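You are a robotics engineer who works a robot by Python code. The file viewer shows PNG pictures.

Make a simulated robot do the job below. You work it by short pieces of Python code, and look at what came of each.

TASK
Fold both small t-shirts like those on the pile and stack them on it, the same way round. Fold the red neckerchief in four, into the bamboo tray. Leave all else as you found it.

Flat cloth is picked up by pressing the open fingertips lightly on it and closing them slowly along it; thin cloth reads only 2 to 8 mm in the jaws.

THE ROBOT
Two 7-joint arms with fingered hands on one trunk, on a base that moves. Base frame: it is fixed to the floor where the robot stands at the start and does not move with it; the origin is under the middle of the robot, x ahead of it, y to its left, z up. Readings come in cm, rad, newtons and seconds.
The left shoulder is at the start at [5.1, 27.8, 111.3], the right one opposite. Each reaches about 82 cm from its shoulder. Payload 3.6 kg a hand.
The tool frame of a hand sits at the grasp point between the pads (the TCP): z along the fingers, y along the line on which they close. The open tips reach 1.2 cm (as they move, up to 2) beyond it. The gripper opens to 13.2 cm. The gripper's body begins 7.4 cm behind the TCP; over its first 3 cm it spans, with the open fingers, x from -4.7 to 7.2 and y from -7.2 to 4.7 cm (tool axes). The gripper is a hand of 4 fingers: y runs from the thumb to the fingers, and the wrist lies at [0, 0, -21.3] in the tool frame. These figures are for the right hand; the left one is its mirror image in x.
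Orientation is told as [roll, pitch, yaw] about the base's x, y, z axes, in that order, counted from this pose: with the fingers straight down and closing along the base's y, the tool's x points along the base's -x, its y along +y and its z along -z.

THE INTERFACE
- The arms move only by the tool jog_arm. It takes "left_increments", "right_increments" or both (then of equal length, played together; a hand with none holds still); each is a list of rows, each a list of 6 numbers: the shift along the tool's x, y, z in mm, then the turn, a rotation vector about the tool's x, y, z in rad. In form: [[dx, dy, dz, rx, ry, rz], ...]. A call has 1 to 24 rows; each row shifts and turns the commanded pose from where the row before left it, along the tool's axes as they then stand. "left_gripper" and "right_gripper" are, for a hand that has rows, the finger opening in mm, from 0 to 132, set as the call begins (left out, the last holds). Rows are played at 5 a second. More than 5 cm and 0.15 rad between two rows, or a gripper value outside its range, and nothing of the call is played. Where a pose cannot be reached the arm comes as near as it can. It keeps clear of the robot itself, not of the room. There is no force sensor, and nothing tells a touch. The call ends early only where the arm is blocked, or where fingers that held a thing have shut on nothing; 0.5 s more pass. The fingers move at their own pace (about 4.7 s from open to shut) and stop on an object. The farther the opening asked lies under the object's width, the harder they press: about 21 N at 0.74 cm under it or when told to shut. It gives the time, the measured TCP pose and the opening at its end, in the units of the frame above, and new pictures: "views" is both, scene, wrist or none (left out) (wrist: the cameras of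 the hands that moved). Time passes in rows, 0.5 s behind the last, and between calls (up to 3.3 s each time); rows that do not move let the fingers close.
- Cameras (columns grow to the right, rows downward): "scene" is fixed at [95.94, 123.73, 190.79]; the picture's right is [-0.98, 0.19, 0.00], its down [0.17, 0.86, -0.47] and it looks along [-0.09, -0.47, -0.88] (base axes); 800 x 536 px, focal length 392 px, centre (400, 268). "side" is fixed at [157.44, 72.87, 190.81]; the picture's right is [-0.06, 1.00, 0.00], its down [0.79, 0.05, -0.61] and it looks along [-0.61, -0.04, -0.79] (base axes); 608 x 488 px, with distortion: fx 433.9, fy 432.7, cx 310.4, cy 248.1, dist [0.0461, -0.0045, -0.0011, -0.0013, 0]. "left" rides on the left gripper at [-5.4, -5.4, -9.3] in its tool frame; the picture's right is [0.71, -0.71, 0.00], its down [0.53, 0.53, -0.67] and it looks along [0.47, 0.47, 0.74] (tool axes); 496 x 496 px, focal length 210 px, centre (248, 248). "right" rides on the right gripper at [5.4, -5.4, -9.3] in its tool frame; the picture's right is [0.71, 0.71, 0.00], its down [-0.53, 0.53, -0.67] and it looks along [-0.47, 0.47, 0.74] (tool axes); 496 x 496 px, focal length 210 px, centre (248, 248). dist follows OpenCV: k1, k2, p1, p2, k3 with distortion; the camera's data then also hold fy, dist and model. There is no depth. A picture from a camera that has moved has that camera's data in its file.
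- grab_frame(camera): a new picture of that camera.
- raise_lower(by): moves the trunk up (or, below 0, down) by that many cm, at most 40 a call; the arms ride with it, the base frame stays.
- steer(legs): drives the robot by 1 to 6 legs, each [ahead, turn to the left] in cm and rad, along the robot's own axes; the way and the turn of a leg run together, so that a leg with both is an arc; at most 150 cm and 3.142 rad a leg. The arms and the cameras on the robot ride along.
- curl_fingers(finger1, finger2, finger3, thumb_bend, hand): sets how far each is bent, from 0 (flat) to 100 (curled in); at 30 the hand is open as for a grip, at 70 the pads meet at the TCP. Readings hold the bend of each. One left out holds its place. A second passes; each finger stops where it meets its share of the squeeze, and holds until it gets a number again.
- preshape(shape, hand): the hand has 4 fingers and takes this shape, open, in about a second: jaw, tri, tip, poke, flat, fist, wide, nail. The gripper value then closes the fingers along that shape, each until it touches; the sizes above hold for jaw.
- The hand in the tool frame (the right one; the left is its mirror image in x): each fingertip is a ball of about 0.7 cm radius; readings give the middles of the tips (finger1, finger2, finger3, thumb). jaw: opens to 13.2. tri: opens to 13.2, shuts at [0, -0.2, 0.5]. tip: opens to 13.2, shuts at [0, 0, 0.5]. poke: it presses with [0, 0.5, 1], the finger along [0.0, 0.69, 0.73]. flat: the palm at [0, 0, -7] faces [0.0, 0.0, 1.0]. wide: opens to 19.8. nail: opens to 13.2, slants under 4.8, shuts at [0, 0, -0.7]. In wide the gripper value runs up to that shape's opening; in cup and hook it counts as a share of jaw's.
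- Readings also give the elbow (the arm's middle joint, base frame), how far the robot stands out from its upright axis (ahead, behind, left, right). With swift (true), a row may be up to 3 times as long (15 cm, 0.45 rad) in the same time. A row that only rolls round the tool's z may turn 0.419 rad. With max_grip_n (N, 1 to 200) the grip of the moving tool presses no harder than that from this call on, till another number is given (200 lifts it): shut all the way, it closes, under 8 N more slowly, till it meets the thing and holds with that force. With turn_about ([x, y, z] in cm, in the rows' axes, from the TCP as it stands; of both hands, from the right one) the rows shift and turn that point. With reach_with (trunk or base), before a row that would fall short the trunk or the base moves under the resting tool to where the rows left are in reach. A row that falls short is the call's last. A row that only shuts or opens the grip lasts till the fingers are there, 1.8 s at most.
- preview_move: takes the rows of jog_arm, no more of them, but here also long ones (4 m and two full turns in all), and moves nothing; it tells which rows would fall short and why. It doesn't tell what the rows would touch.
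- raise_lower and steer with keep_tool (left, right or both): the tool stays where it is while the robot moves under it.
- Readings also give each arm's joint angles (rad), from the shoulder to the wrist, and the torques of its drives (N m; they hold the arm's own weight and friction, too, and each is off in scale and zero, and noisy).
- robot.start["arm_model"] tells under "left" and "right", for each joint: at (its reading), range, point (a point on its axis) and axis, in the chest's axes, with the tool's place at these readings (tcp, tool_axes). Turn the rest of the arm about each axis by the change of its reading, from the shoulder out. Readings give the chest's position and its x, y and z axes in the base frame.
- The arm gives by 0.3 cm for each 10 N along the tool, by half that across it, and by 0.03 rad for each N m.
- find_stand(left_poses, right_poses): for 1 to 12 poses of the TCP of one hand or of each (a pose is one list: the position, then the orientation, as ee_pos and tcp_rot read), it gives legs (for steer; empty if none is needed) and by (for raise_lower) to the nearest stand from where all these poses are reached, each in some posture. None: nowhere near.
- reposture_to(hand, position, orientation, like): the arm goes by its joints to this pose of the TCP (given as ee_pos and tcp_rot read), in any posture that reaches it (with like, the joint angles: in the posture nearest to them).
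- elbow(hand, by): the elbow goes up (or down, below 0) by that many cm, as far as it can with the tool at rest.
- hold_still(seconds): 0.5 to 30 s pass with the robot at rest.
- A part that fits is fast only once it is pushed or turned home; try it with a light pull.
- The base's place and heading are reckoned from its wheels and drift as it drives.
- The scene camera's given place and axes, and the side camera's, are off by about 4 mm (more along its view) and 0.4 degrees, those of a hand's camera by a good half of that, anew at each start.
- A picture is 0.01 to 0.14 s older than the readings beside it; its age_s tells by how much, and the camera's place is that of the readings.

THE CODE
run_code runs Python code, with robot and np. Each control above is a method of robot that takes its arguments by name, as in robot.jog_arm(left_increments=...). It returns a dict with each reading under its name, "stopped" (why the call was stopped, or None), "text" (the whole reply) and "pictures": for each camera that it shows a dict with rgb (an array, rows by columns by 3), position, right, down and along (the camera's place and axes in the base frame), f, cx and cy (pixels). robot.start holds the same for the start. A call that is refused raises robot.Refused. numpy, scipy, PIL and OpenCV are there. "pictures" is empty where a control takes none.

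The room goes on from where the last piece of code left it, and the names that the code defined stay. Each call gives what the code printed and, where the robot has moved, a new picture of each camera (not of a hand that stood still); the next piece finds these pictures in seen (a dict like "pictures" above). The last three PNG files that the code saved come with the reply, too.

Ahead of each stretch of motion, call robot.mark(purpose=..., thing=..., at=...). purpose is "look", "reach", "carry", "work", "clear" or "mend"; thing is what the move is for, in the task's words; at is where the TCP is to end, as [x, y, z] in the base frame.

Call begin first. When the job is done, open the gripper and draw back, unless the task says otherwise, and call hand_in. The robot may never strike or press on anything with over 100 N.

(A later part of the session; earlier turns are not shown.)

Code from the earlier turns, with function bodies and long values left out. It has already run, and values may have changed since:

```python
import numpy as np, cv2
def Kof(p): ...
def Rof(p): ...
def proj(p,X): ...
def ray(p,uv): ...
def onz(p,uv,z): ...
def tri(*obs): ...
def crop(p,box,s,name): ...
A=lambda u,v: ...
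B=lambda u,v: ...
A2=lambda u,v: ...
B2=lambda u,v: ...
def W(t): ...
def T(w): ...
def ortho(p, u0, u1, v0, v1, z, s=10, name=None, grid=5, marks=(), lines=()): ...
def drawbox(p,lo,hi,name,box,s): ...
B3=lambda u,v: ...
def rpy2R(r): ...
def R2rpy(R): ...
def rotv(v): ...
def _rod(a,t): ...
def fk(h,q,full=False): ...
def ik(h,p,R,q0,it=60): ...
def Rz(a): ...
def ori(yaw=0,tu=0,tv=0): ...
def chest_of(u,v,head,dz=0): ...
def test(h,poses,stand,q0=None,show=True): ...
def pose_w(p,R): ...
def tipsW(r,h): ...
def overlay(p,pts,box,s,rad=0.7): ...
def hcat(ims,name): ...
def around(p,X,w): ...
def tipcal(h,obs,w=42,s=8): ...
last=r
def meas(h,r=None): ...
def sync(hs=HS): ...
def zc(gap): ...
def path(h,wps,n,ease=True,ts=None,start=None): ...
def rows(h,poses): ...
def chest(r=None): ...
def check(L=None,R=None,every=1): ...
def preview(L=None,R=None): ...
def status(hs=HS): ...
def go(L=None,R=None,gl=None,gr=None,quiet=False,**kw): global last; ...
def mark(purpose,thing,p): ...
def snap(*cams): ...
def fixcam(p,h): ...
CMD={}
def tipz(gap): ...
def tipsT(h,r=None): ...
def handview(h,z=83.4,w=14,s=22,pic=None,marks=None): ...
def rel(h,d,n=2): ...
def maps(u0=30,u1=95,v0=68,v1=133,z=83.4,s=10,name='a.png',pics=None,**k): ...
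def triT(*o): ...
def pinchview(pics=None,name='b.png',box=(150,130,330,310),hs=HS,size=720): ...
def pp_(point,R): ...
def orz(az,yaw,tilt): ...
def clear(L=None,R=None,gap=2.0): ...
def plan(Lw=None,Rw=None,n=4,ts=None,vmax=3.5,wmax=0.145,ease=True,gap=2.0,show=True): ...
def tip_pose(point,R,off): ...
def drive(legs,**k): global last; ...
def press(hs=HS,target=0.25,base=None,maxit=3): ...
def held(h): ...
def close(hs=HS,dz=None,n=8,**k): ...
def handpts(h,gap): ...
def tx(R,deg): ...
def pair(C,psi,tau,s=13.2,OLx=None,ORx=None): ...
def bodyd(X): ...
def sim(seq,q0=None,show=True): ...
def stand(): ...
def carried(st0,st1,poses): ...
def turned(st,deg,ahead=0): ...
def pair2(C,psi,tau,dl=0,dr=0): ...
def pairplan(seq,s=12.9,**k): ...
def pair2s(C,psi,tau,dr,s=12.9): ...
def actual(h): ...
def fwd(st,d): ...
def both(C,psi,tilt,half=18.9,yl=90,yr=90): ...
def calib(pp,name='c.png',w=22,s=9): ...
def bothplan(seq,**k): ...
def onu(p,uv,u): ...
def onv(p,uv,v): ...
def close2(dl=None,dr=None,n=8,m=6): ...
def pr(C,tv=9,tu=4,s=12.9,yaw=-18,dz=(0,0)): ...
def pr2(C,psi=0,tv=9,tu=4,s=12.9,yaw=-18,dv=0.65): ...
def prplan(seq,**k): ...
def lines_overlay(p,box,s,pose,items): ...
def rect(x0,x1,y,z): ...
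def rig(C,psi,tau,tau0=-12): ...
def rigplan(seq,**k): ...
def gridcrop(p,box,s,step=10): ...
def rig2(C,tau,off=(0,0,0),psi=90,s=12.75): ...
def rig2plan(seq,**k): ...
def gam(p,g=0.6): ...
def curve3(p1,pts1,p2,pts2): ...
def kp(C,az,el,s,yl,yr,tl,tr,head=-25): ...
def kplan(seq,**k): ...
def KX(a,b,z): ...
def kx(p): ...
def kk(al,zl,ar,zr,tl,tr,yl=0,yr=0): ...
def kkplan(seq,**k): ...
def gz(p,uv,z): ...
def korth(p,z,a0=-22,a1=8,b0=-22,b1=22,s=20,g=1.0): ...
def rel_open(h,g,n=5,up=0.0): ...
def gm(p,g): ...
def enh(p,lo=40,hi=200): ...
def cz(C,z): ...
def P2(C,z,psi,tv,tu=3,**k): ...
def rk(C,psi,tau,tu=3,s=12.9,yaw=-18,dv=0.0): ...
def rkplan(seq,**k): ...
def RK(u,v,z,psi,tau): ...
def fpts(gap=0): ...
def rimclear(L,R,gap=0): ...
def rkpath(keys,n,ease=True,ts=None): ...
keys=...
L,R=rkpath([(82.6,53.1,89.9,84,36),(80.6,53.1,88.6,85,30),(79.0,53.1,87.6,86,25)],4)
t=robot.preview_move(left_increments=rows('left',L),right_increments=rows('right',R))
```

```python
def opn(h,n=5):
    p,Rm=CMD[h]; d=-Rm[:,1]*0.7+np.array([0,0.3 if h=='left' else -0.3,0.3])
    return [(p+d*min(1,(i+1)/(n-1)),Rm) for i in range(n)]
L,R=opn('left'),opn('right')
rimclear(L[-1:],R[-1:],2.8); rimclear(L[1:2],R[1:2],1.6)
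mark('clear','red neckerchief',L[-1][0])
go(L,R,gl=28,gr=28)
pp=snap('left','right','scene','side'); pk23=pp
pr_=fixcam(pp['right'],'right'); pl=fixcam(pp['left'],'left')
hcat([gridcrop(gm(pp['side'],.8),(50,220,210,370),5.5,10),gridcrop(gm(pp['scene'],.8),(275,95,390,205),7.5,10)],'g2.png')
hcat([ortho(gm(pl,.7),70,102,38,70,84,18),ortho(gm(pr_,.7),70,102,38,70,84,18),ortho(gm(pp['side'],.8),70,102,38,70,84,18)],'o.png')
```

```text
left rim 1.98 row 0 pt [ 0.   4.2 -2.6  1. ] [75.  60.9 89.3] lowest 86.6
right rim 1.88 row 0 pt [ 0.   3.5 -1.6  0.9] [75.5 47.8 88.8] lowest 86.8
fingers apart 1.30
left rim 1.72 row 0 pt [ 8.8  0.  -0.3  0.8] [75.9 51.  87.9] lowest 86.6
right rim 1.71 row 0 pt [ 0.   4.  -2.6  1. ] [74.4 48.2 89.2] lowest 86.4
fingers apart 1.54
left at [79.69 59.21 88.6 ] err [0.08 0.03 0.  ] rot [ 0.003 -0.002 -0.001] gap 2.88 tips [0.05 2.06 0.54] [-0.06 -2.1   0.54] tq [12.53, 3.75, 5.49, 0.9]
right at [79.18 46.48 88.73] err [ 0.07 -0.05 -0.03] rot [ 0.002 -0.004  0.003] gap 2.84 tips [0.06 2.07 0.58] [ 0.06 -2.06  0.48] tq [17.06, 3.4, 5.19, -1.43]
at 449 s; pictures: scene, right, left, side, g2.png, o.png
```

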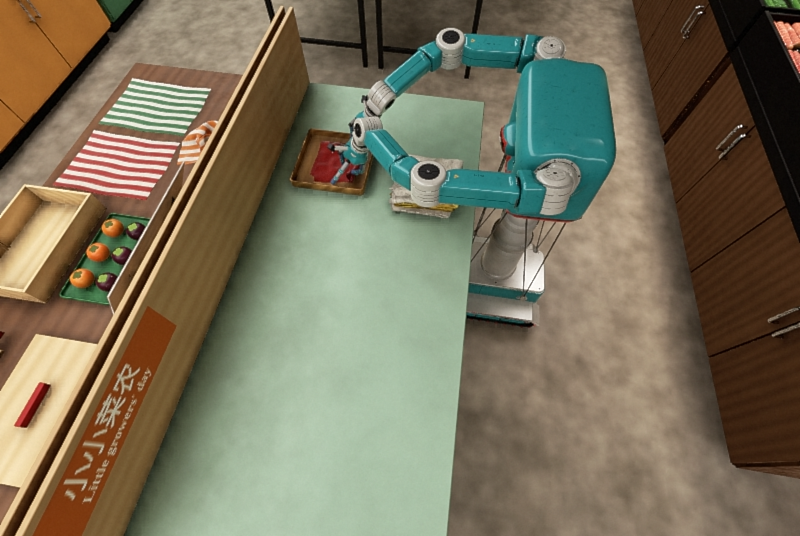

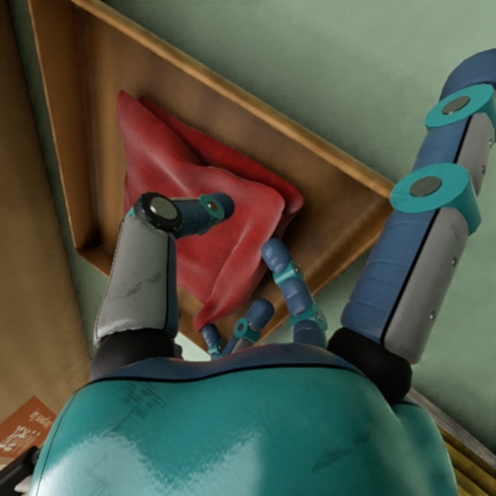

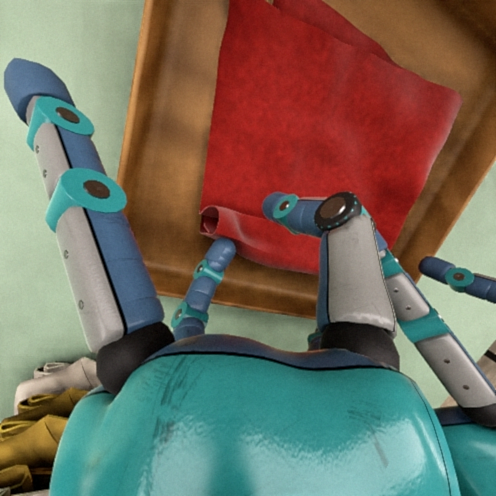

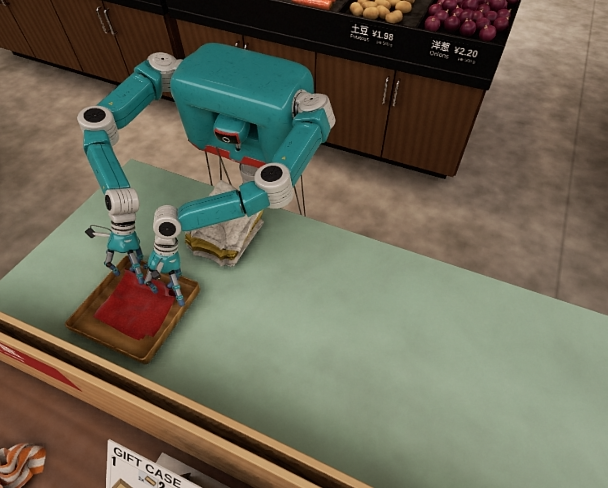

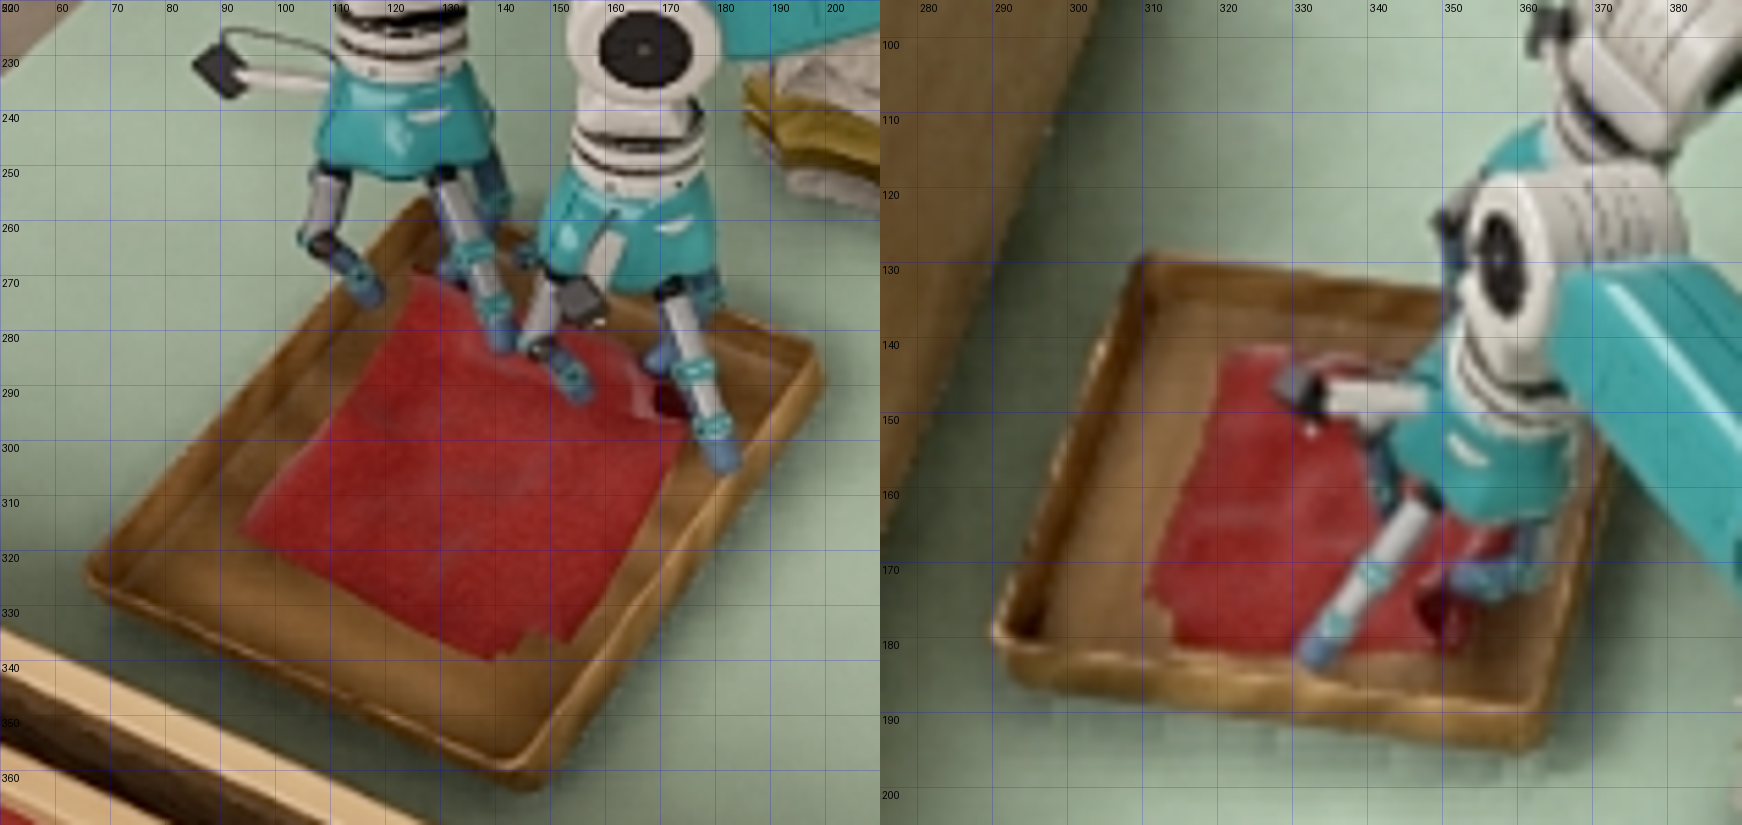

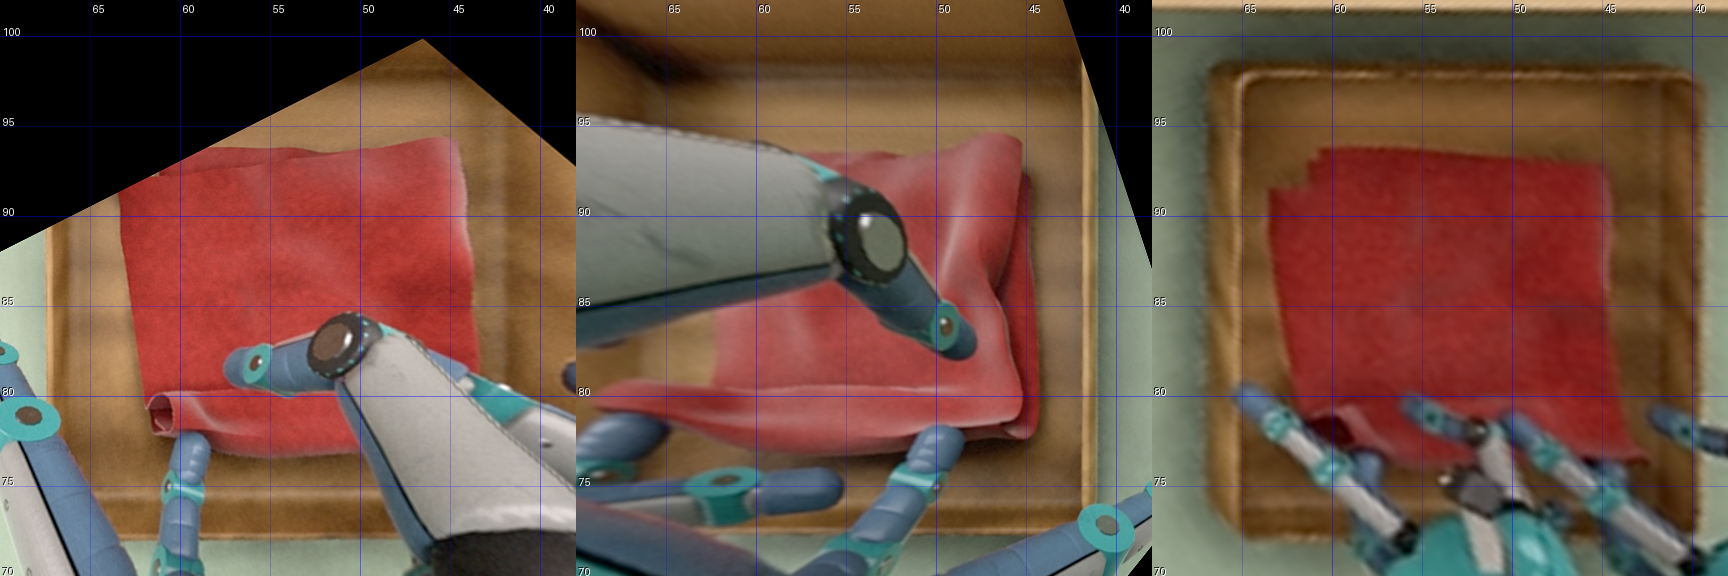

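```python
pL,RL_=CMD['left'];pR,RR_=CMD['right']
L,R=plan([(pL+[-0.8,0,2.2],RL_),(pL+[0.5,0.3,6.5],RL_)],[(pR+[-0.8,-0.2,2.2],RR_),(pR+[-1.5,-4,8],RR_)],ts=[1,2.4],gap=2.8,vmax=2.2)
rimclear(L,R,2.8)
mark('clear','red neckerchief',L[-1][0])
go(L,R)
pp=snap('left','right','scene','side'); pk24=pp
pr_=fixcam(pp['right'],'right'); pl=fixcam(pp['left'],'left')
hcat([gridcrop(gm(pp['side'],.8),(50,220,210,370),5.5,10),gridcrop(gm(pp['scene'],.8),(275,95,390,205),7.5,10)],'g2.png')
hcat([ortho(gm(pl,.7),70,102,38,70,84.3,18),ortho(gm(pr_,.7),70,102,38,70,84.3,18),ortho(gm(pp['side'],.8),70,102,38,70,84.3,18)],'o.png')
```

```text
rows 7
left ik err max 0.02 qmin [ 1.54  0.42 -1.35  0.97 -1.85  1.16  0.5 ] qmax [ 1.63  0.45 -1.3   1.06 -1.78  1.25  0.58] step 1.3 cm 0.000 rad
right ik err max 0.01 qmin [ 1.58  0.42 -1.42  1.07  1.26 -1.28 -1.71] qmax [ 1.66  0.61 -1.37  1.26  1.33 -1.17 -1.68] step 2.0 cm 0.000 rad
left tips>table 4.28  rest>table 4.60 (row 0 pt 6) pile 6.4 tray 0.5
right tips>table 4.13  rest>table 3.71 (row 0 pt 6) pile 7.9 tray 0.6
hands apart 1.0 (np.int64(0), np.int64(4), np.int64(2))
left rim 2.20 row 0 pt [ 9.2  0.  -0.6  0.8] [75.6 50.7 88.9] lowest 87.1
right rim 2.08 row 0 pt [ 0.   3.5 -1.6  0.9] [75.3 47.8 89.1] lowest 87.2
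fingers apart 1.29
left at [80.21 59.46 95.05] err [ 0.11 -0.03 -0.05] rot [ 0.003 -0.002 -0.001] gap 2.88 tips [0.05 2.06 0.54] [-0.06 -2.1   0.54] tq [12.79, 2.95, 5.35, 0.31]
right at [77.57 42.49 96.85] err [-0.04 -0.04  0.09] rot [ 0.003 -0.004  0.004] gap 2.84 tips [0.06 2.07 0.58] [ 0.06 -2.06  0.48] tq [16.4, 4.31, 5.61, -1.95]
at 451 s; pictures: scene, right, left, side, g2.png, o.png
```

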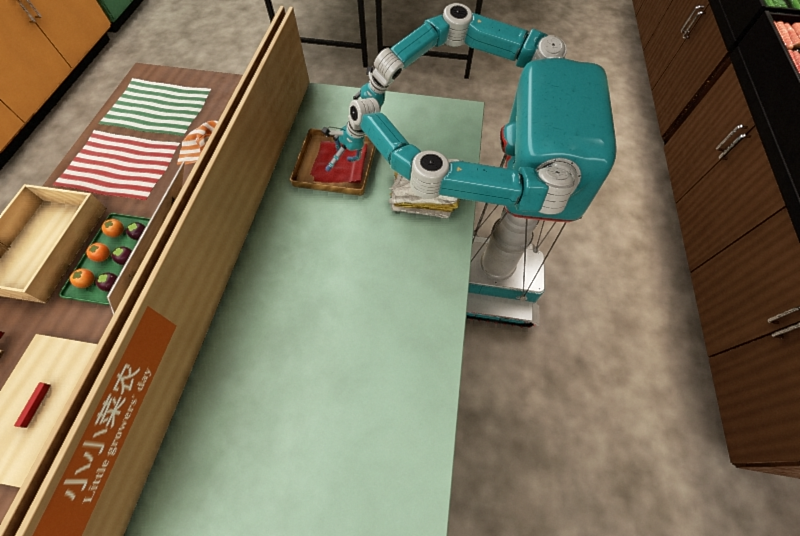

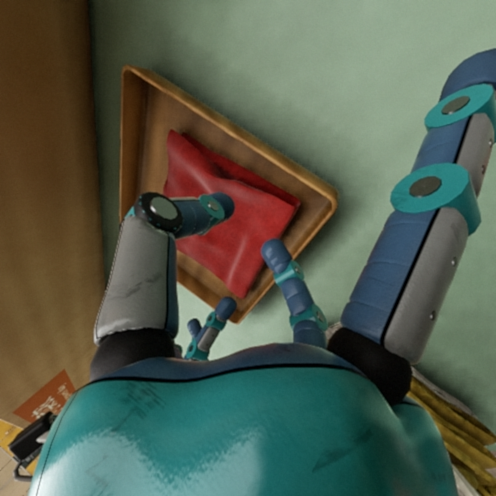

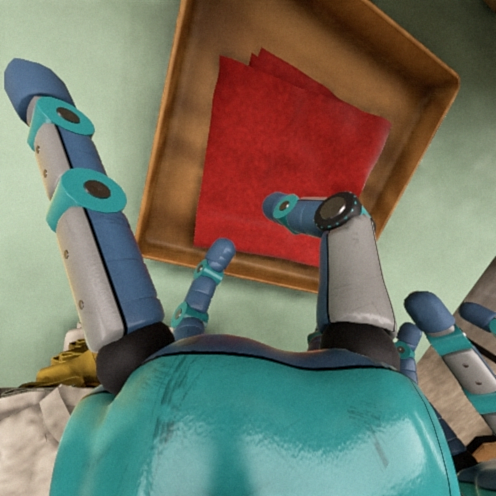

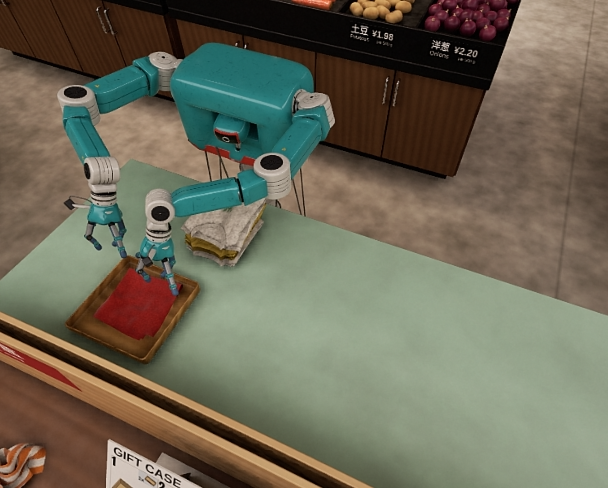

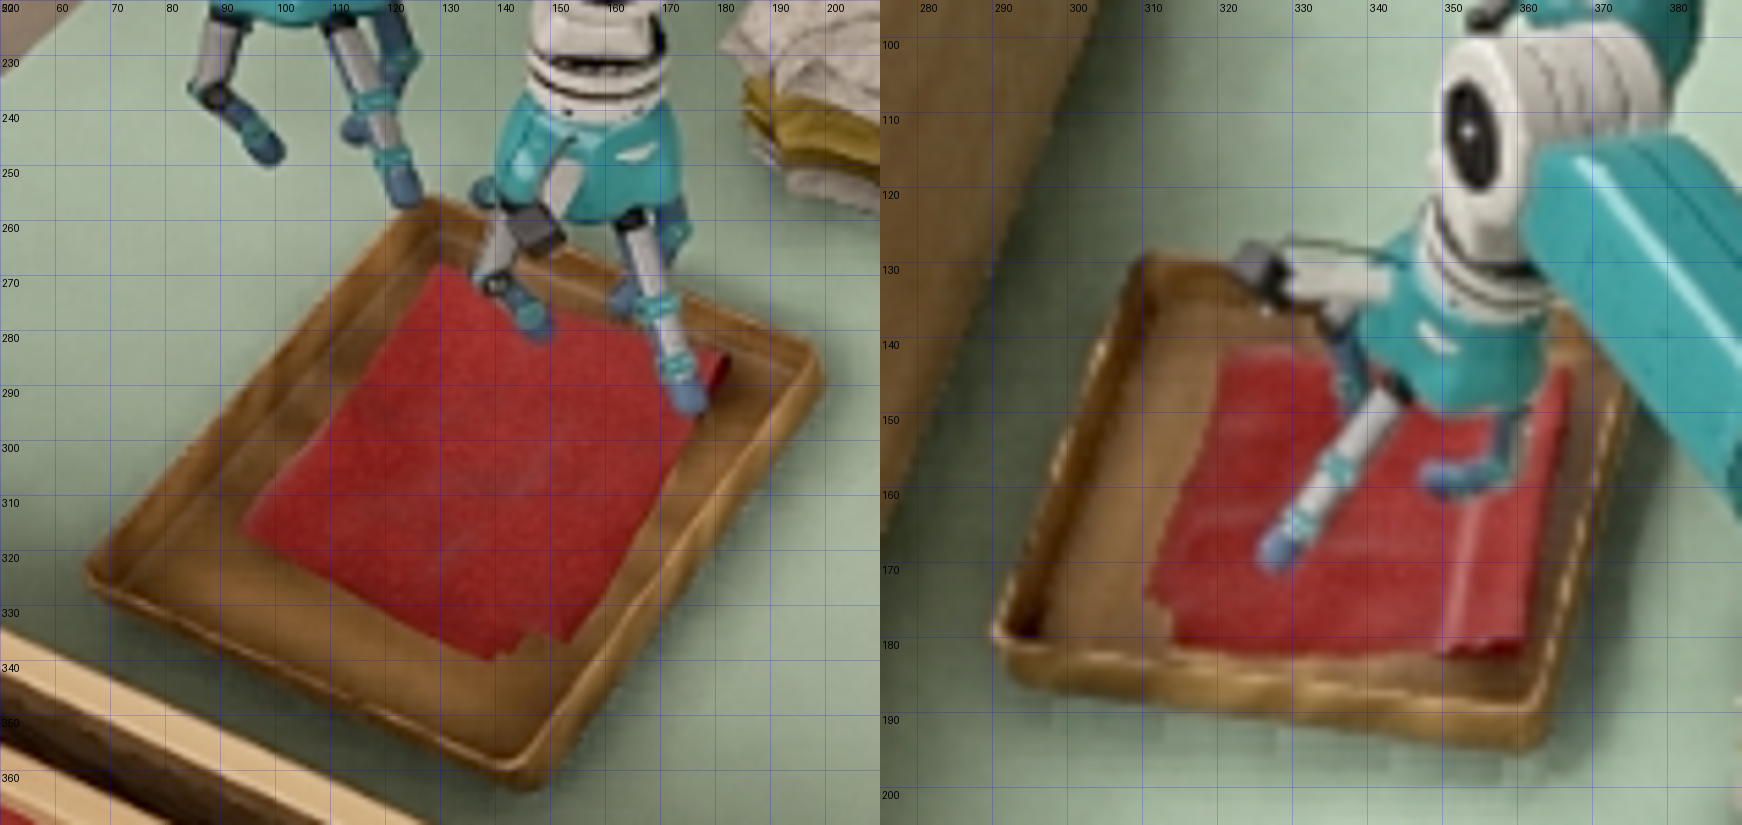

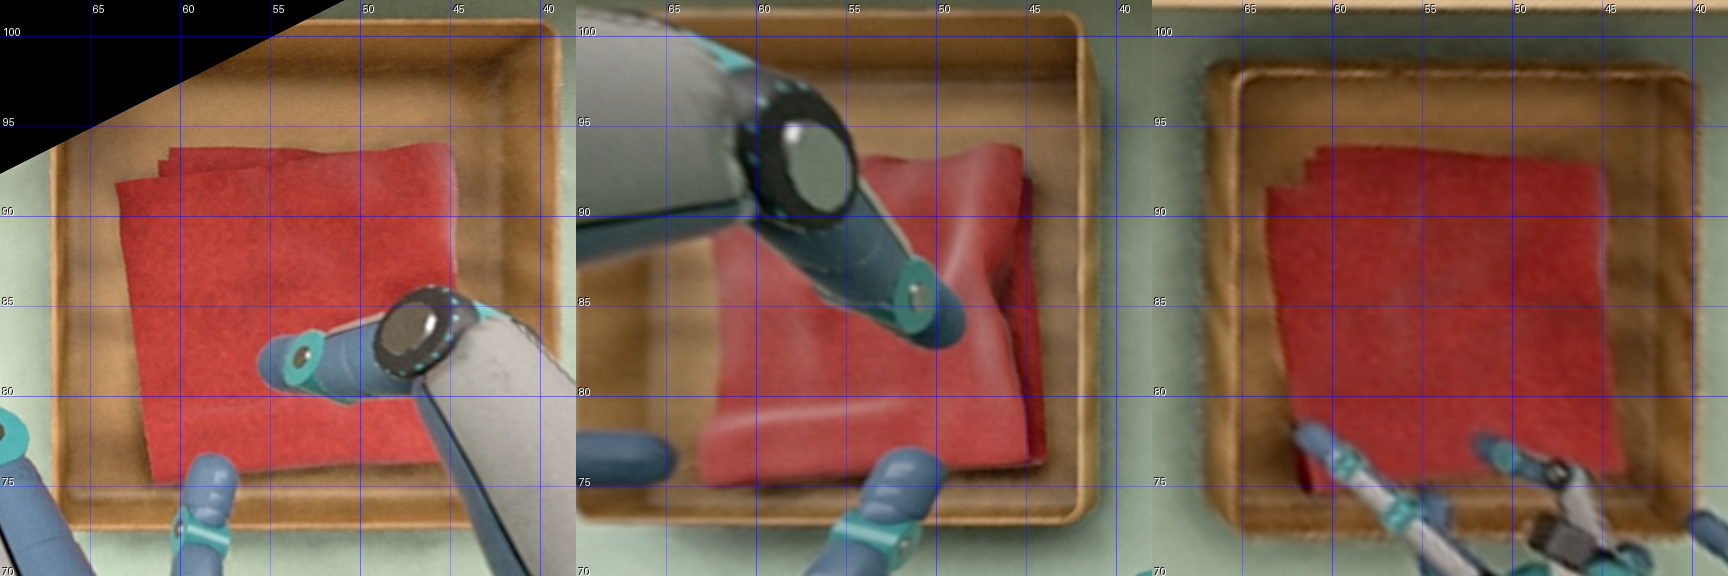

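```python
sd_,sc_=pp['side'],pp['scene']
for nm,o in (('B',((pl,(219.5,55.5)),(sd_,(153,337)))),('low',((pl,(263,48.5)),(sd_,(138.7,340)))),('low',((pl,(263,48.5)),(sc_,(310,174.5)))),('near-left',((pl,(194,245)),(pr_,(237,298))))):
    X,r_=triT(*o); print(nm,X,r_)
hcat([gridcrop(gm(pp['left'],.6),(180,35,400,275),4,20),gridcrop(gm(pp['right'],.6),(150,115,320,320),4.7,20)],'g.png')
ft=np.array(last['left_fingertips']);print(ft)
```

```text
B [91.67 63.68 84.51] [0.03, 0.03]
low [93.78 60.52 84.17] [0.1, 0.1]
low [93.62 60.48 84.55] [0.04, 0.04]
near-left [75.85 61.53 85.95] [0.09, 0.09]
[[-9.45  0.05 -0.74]
 [ 0.05  2.06  0.54]
 [ 9.27 -0.02 -0.63]
 [-0.06 -2.1   0.54]]
at 451 s; pictures: g.png
```

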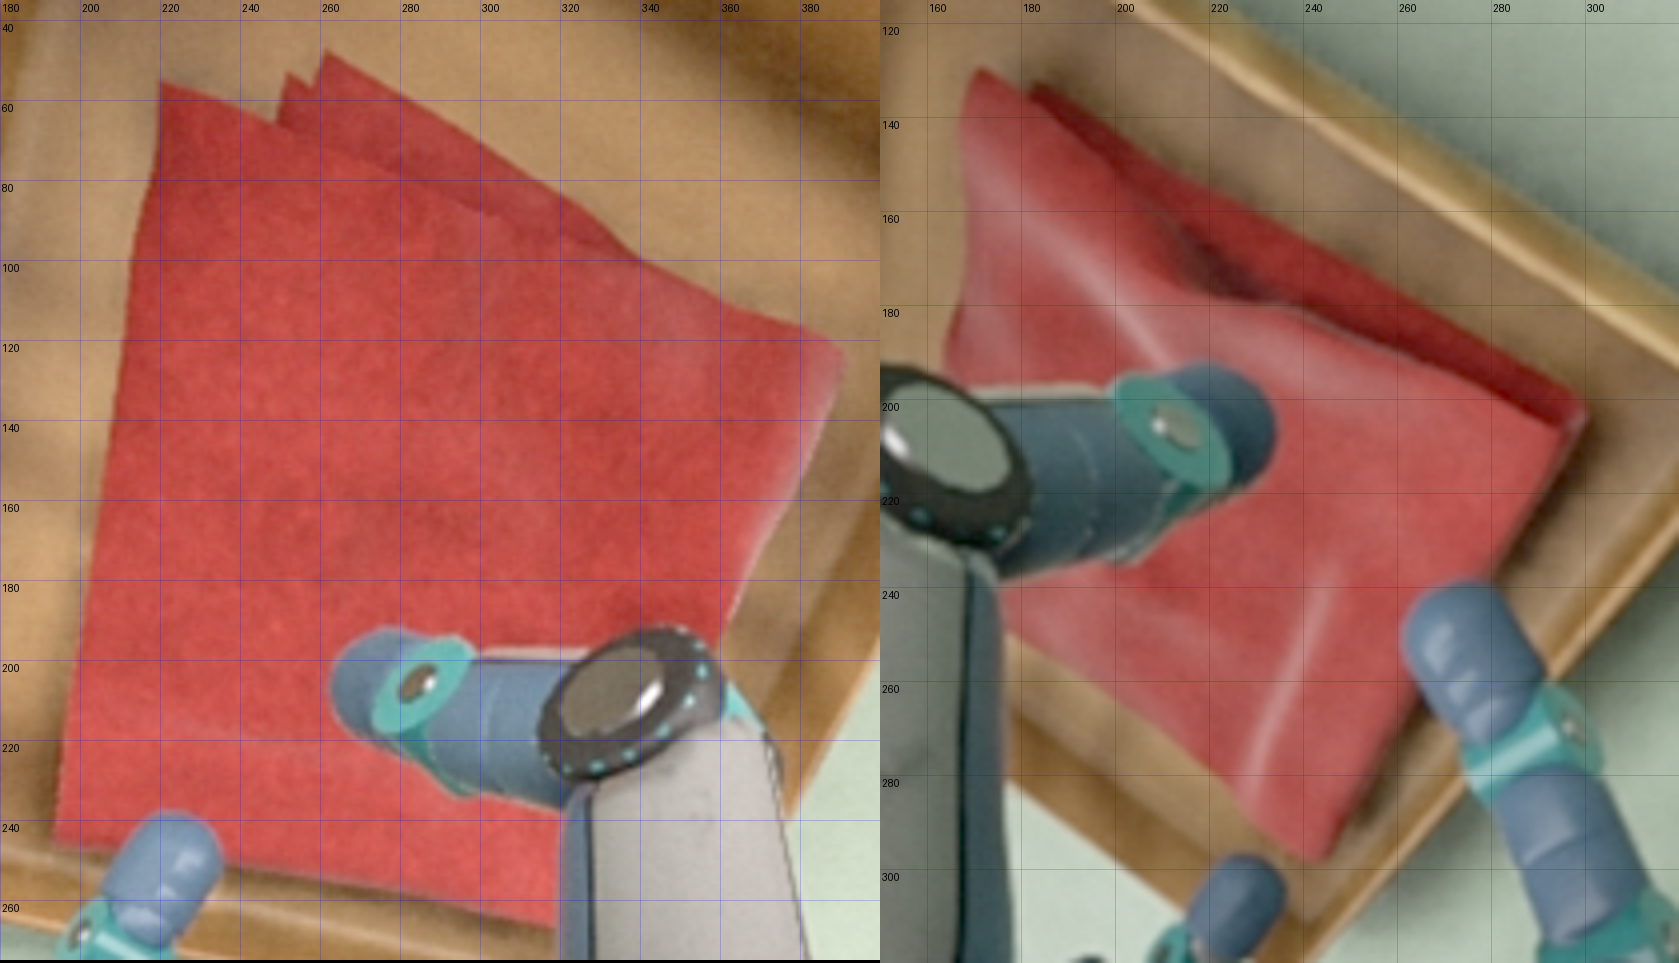

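```python
RS=Rz(-14)@ori(90,52); F2s=np.array([0,4.15,0.7])
def fs(u,v,z): return tip_pose((u,v,z),RS,F2s)
Rrest=Rz(5)@ori(80,22)
L,R=plan([tip_pose((84.5,60.6,90),Rz(-17)@ori(90,44),F2s),fs(86.8,60.1,85.6)],[(np.array([71,35.5,103.]),CMD['right'][1]),(np.array([60,28,108.]),Rrest)],ts=[1.2,2],gap=7,vmax=3.2)
rimclear(L,R,7)
t=robot.preview_move(left_increments=rows('left',L),right_increments=rows('right',R)); print(t['text'][:100])
H=fpts(7); X=L[-1][0]+H[:,:3]@RS.T; print(np.c_[X,X[:,2]-H[:,3]][np.argsort(X[:,2]-H[:,3])[:6]].round(2))
e_=robot.preview_move(left_increments=rows('left',L+[fs(89,58.2,84.8)]))['text'][:60]; print(e_)
```

```text
rows 12
left ik err max 0.00 qmin [ 1.44  0.38 -1.36  0.88 -2.28  0.67  0.5 ] qmax [ 1.62  0.45 -1.3   0.96 -1.8   1.21  0.89] step 1.2 cm 0.064 rad
right ik err max 0.01 qmin [ 1.67  0.62 -1.38  1.28  1.35 -1.49 -1.89] qmax [ 1.75  1.32 -1.22  2.06  1.66 -1.28 -1.63] step 3.2 cm 0.073 rad
left tips>table 2.24  rest>table 2.80 (row 11 pt 14) pile 5.2 tray -0.8
right tips>table 11.38  rest>table 11.80 (row 0 pt 6) pile 11.8 tray 7.8
hands apart 3.0 (np.int64(0), np.int64(8), np.int64(5))
left rim 4.29 row 11 pt [-10.6   0.   -1.7   0.8] [90.  70.2 90.3] lowest 85.0
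right rim 7.84 row 0 pt [0.  4.2 0.5 0.7] [74.2 43.7 95.1] lowest 94.4
fingers apart 2.44
every row is in reach
left fingertips at the last pose, as now bent (base frame): [[107.9, 34.9, 89.
[[86.65 60.14 85.72 85.02]
 [85.65 60.39 86.09 85.29]
 [84.66 60.63 86.46 85.56]
 [83.66 60.88 86.82 85.82]
 [82.56 61.16 88.29 87.29]
 [81.46 61.43 89.76 88.76]]
every row is in reach
left fingertips at the last pose, as n
at 451 s; pictures: scene, side
```

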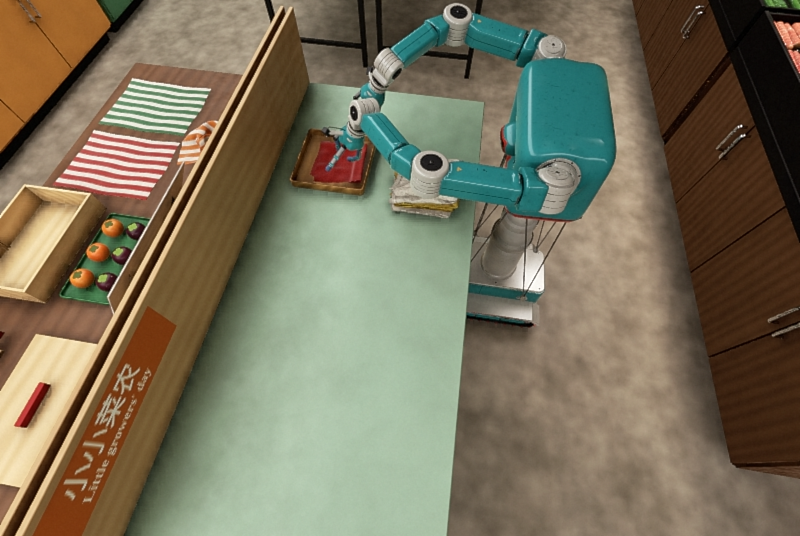

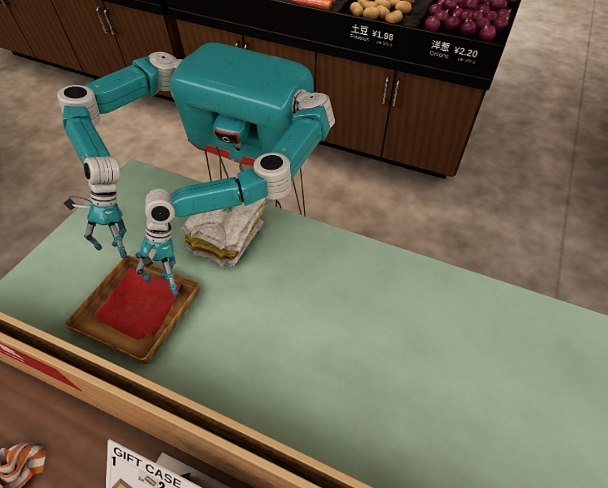

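```python
F2s=np.array([0,4.7,0.55])
L,R=plan([tip_pose((84.5,60.6,90),Rz(-17)@ori(90,44),F2s),fs(86.8,60.1,85.5)],[(np.array([71,35.5,103.]),CMD['right'][1]),(np.array([60,28,108.]),Rrest)],ts=[1.2,2],gap=8,vmax=3.2)
rimclear(L,R,8)
mark('mend','red neckerchief',L[-1][0])
go(L,R,gl=80,gr=60)
print(tipsT('left').round(2))
pp=snap('left','scene','side'); pk25=pp
pl=fixcam(pp['left'],'left')
hcat([gridcrop(gm(pp['side'],.8),(50,220,210,370),5.5,10),gridcrop(gm(pp['scene'],.8),(275,95,390,205),7.5,10)],'g2.png')
```

```text
rows 12
left ik err max 0.00 qmin [ 1.45  0.37 -1.36  0.84 -2.26  0.66  0.49] qmax [ 1.63  0.43 -1.29  0.95 -1.8   1.21  0.86] step 1.2 cm 0.064 rad
right ik err max 0.01 qmin [ 1.67  0.62 -1.38  1.28  1.35 -1.49 -1.89] qmax [ 1.75  1.32 -1.22  2.06  1.66 -1.28 -1.63] step 3.2 cm 0.073 rad
left tips>table 2.09  rest>table 2.78 (row 11 pt 14) pile 5.7 tray -0.8
right tips>table 11.17  rest>table 11.80 (row 0 pt 6) pile 11.7 tray 7.6
hands apart 2.9 (np.int64(0), np.int64(8), np.int64(5))
left rim 4.54 row 11 pt [ 0.   5.4 -2.6  1. ] [84.  60.8 86.9] lowest 84.9
right rim 7.62 row 0 pt [0.  4.6 0.5 0.7] [73.8 43.8 94.9] lowest 94.2
fingers apart 2.34
left at [89.34 59.49 89.57] err [ 0.15 -0.01  0.03] rot [0.003 0.002 0.   ] gap 7.92 tips [0.01 4.59 0.51] [ 0.01 -4.57  0.45] tq [12.7, 3.54, 4.76, 1.1]
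right at [ 60.03  27.96 107.99] err [ 0.03 -0.04 -0.01] rot [ 0.001 -0.004  0.001] gap 5.98 tips [0.   3.69 0.54] [-0.02 -3.72  0.49] tq [11.02, 1.2, 5.08, -2.72]
[[91.03 68.81 90.01]
 [86.98 60.08 85.65]
 [86.63 50.61 89.96]
 [92.42 58.71 92.89]]
at 454 s; pictures: scene, right, left, side, g2.png
```

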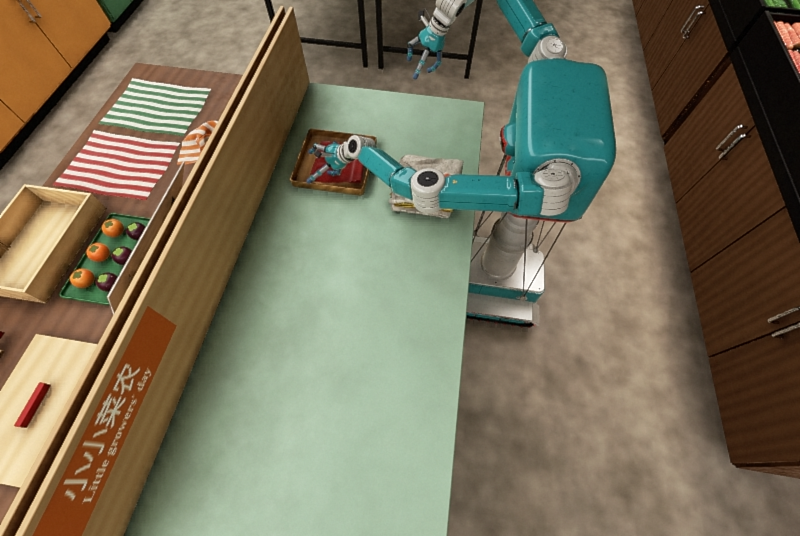

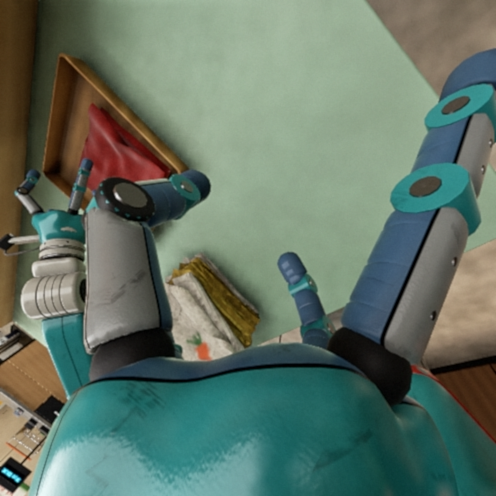

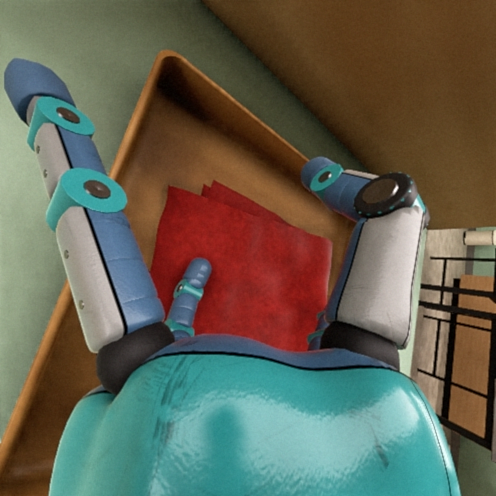

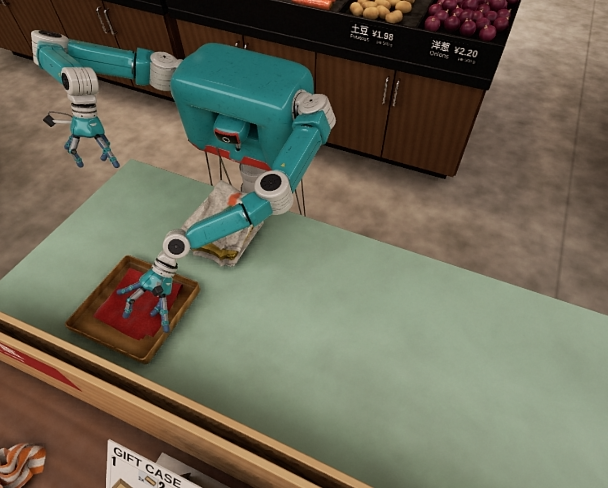

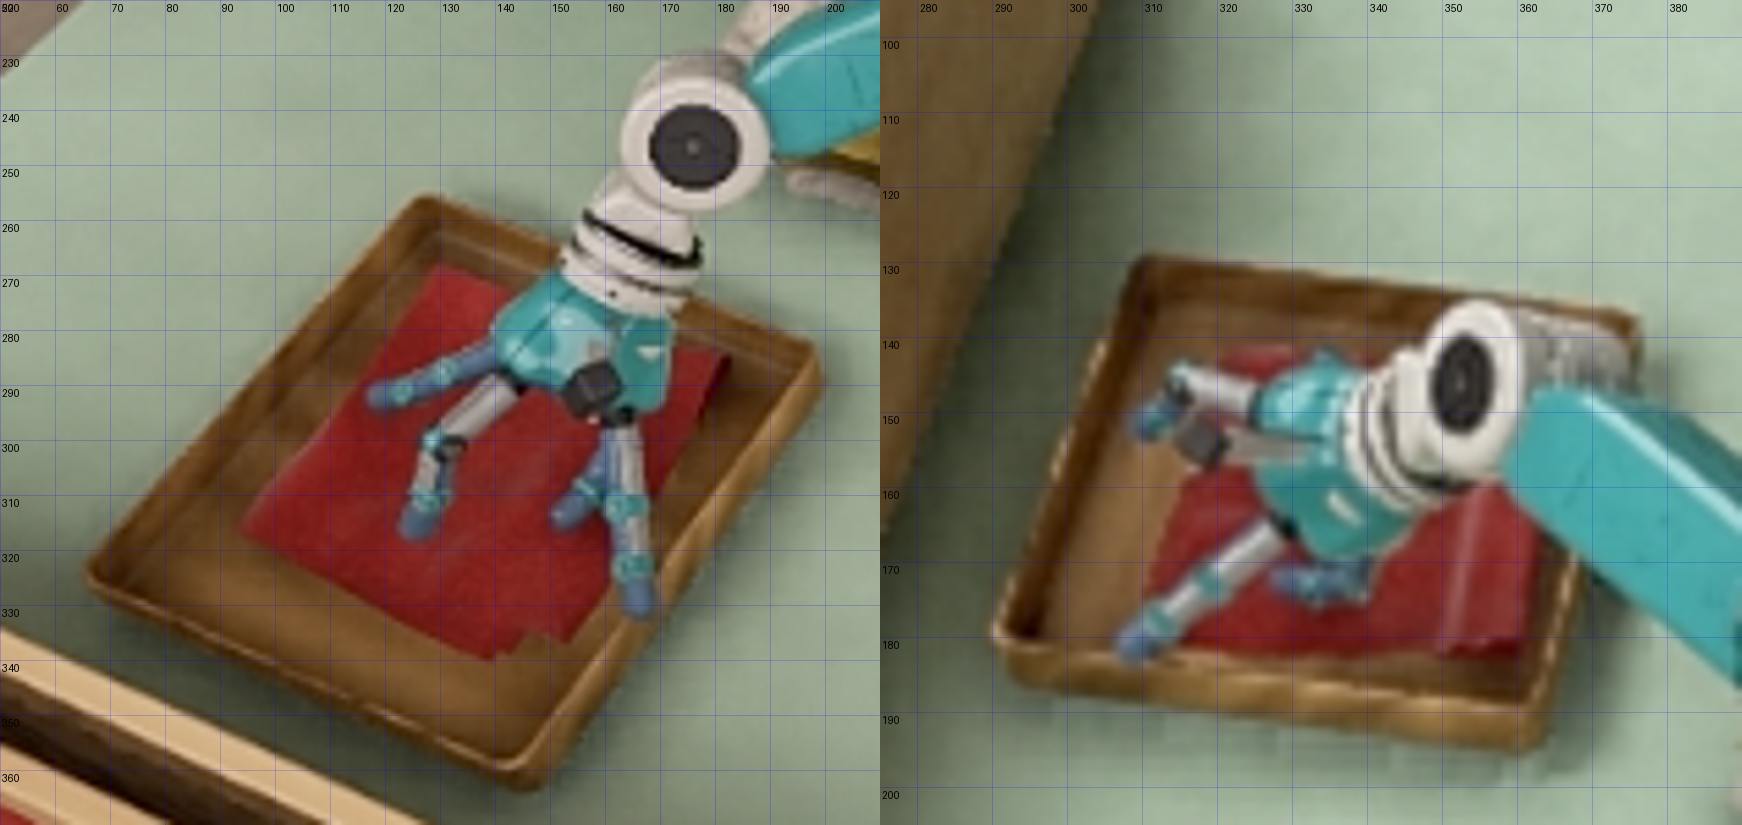

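```python
go(rel('left',(0,0,-0.75),2))
print(tipsT('left')[1].round(2),last['left_bend'])
pp=snap('left'); hcat([gridcrop(gm(pk25['left'],.6),(140,165,300,345),5,20),gridcrop(gm(pp['left'],.6),(140,165,300,345),5,20)],'g.png')
```

```text
left at [89.31 59.48 88.8 ] err [ 0.13 -0.02  0.01] rot [0.003 0.002 0.   ] gap 7.92 tips [0.01 4.59 0.51] [ 0.01 -4.57  0.45] tq [12.61, 2.56, 4.95, 1.27]
[86.95 60.07 84.88] [6.0, 46.0, 8.0, 46.0]
at 454 s; pictures: scene, left, side, g.png
```

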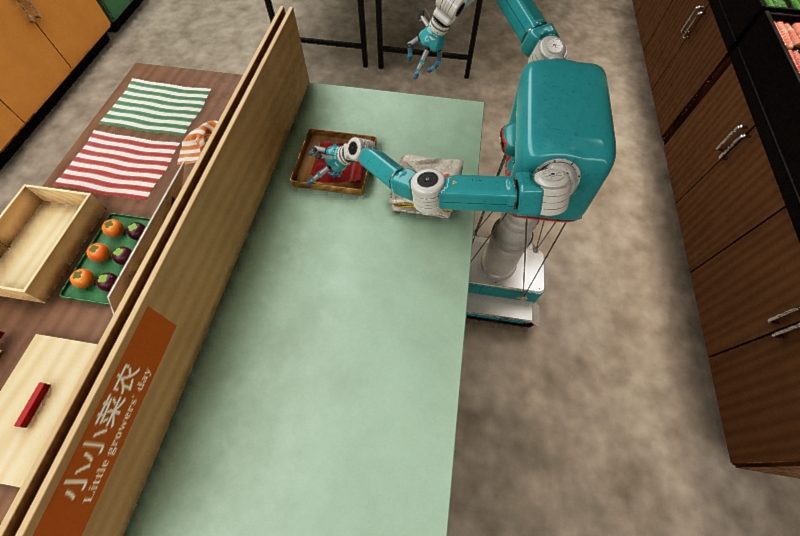

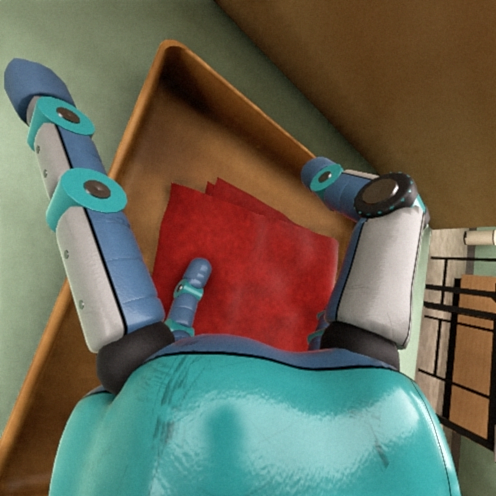

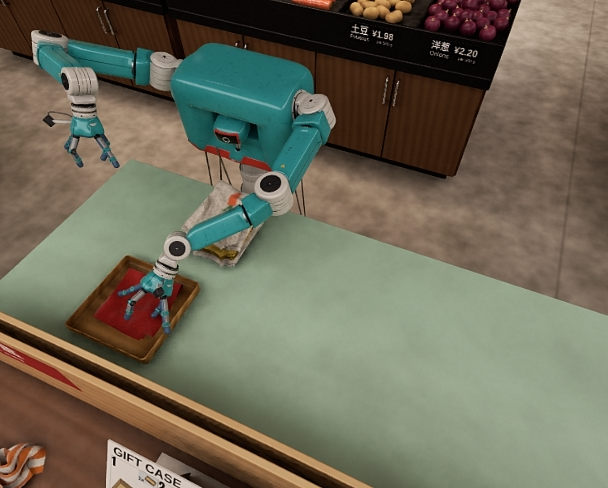

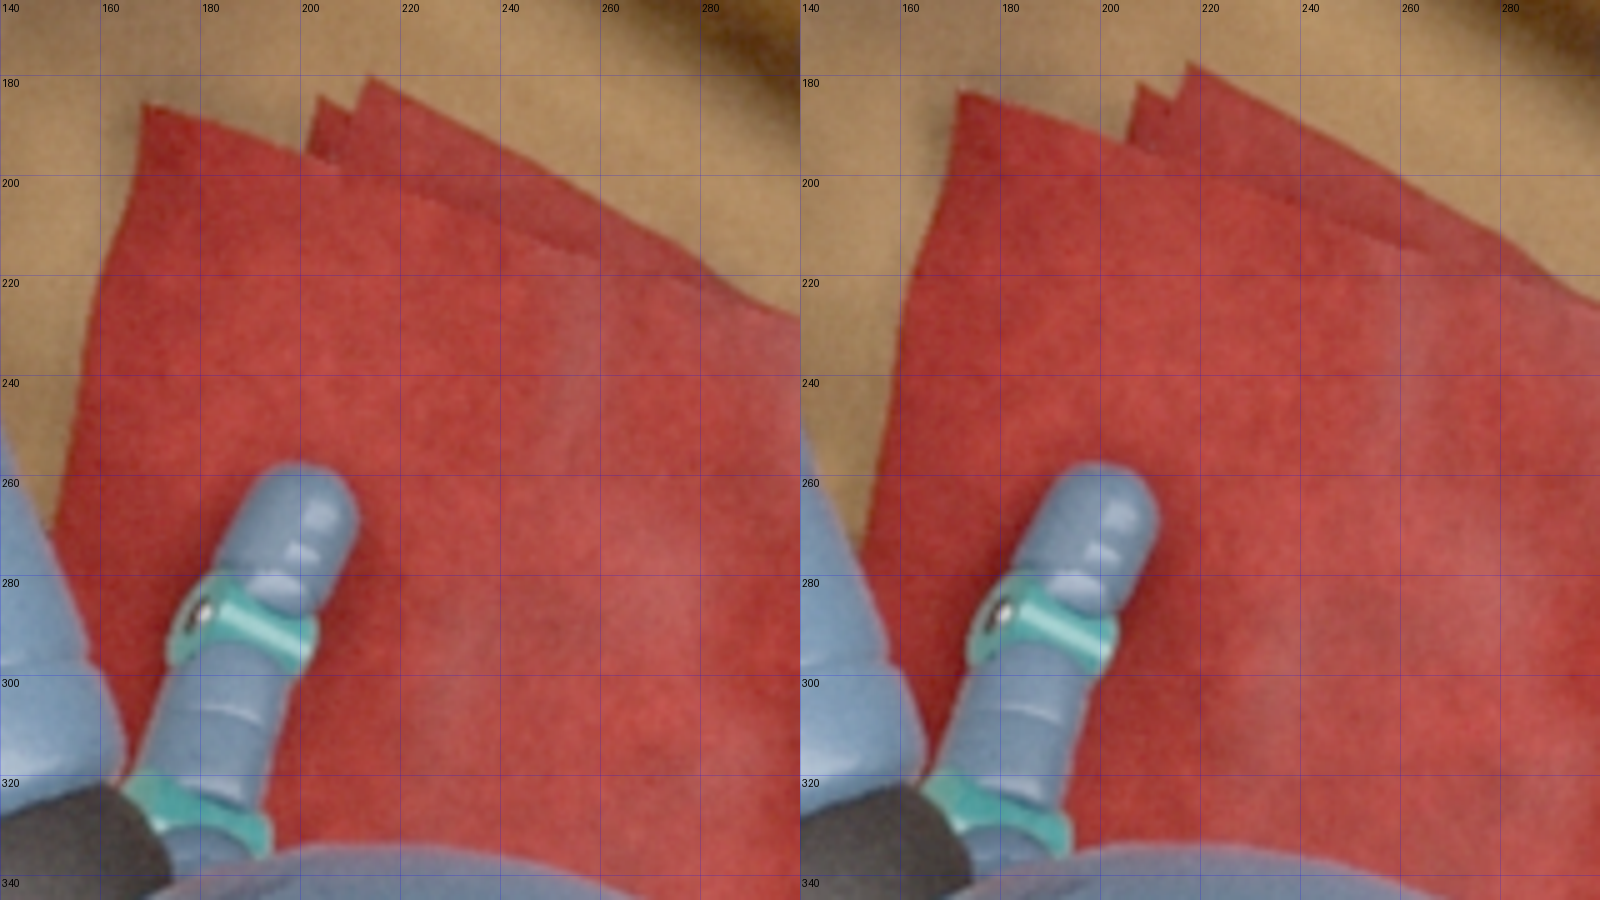

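```python
go(rel('left',(0,0,-0.4),2))
print(tipsT('left')[1].round(2),last['left_bend'],last['left_joint torques'])
```

```text
left at [89.24 59.51 88.36] err [ 0.05  0.   -0.03] rot [0.003 0.002 0.   ] gap 7.92 tips [0.01 4.59 0.51] [ 0.01 -4.57  0.45] tq [12.64, 2.84, 4.81, 0.38]
[86.88 60.09 84.44] [6.0, 46.0, 8.0, 46.0] [12.64, 2.84, 4.81, 0.38, -0.31, -0.63, 0.02]
at 455 s; pictures: scene, left, side
```

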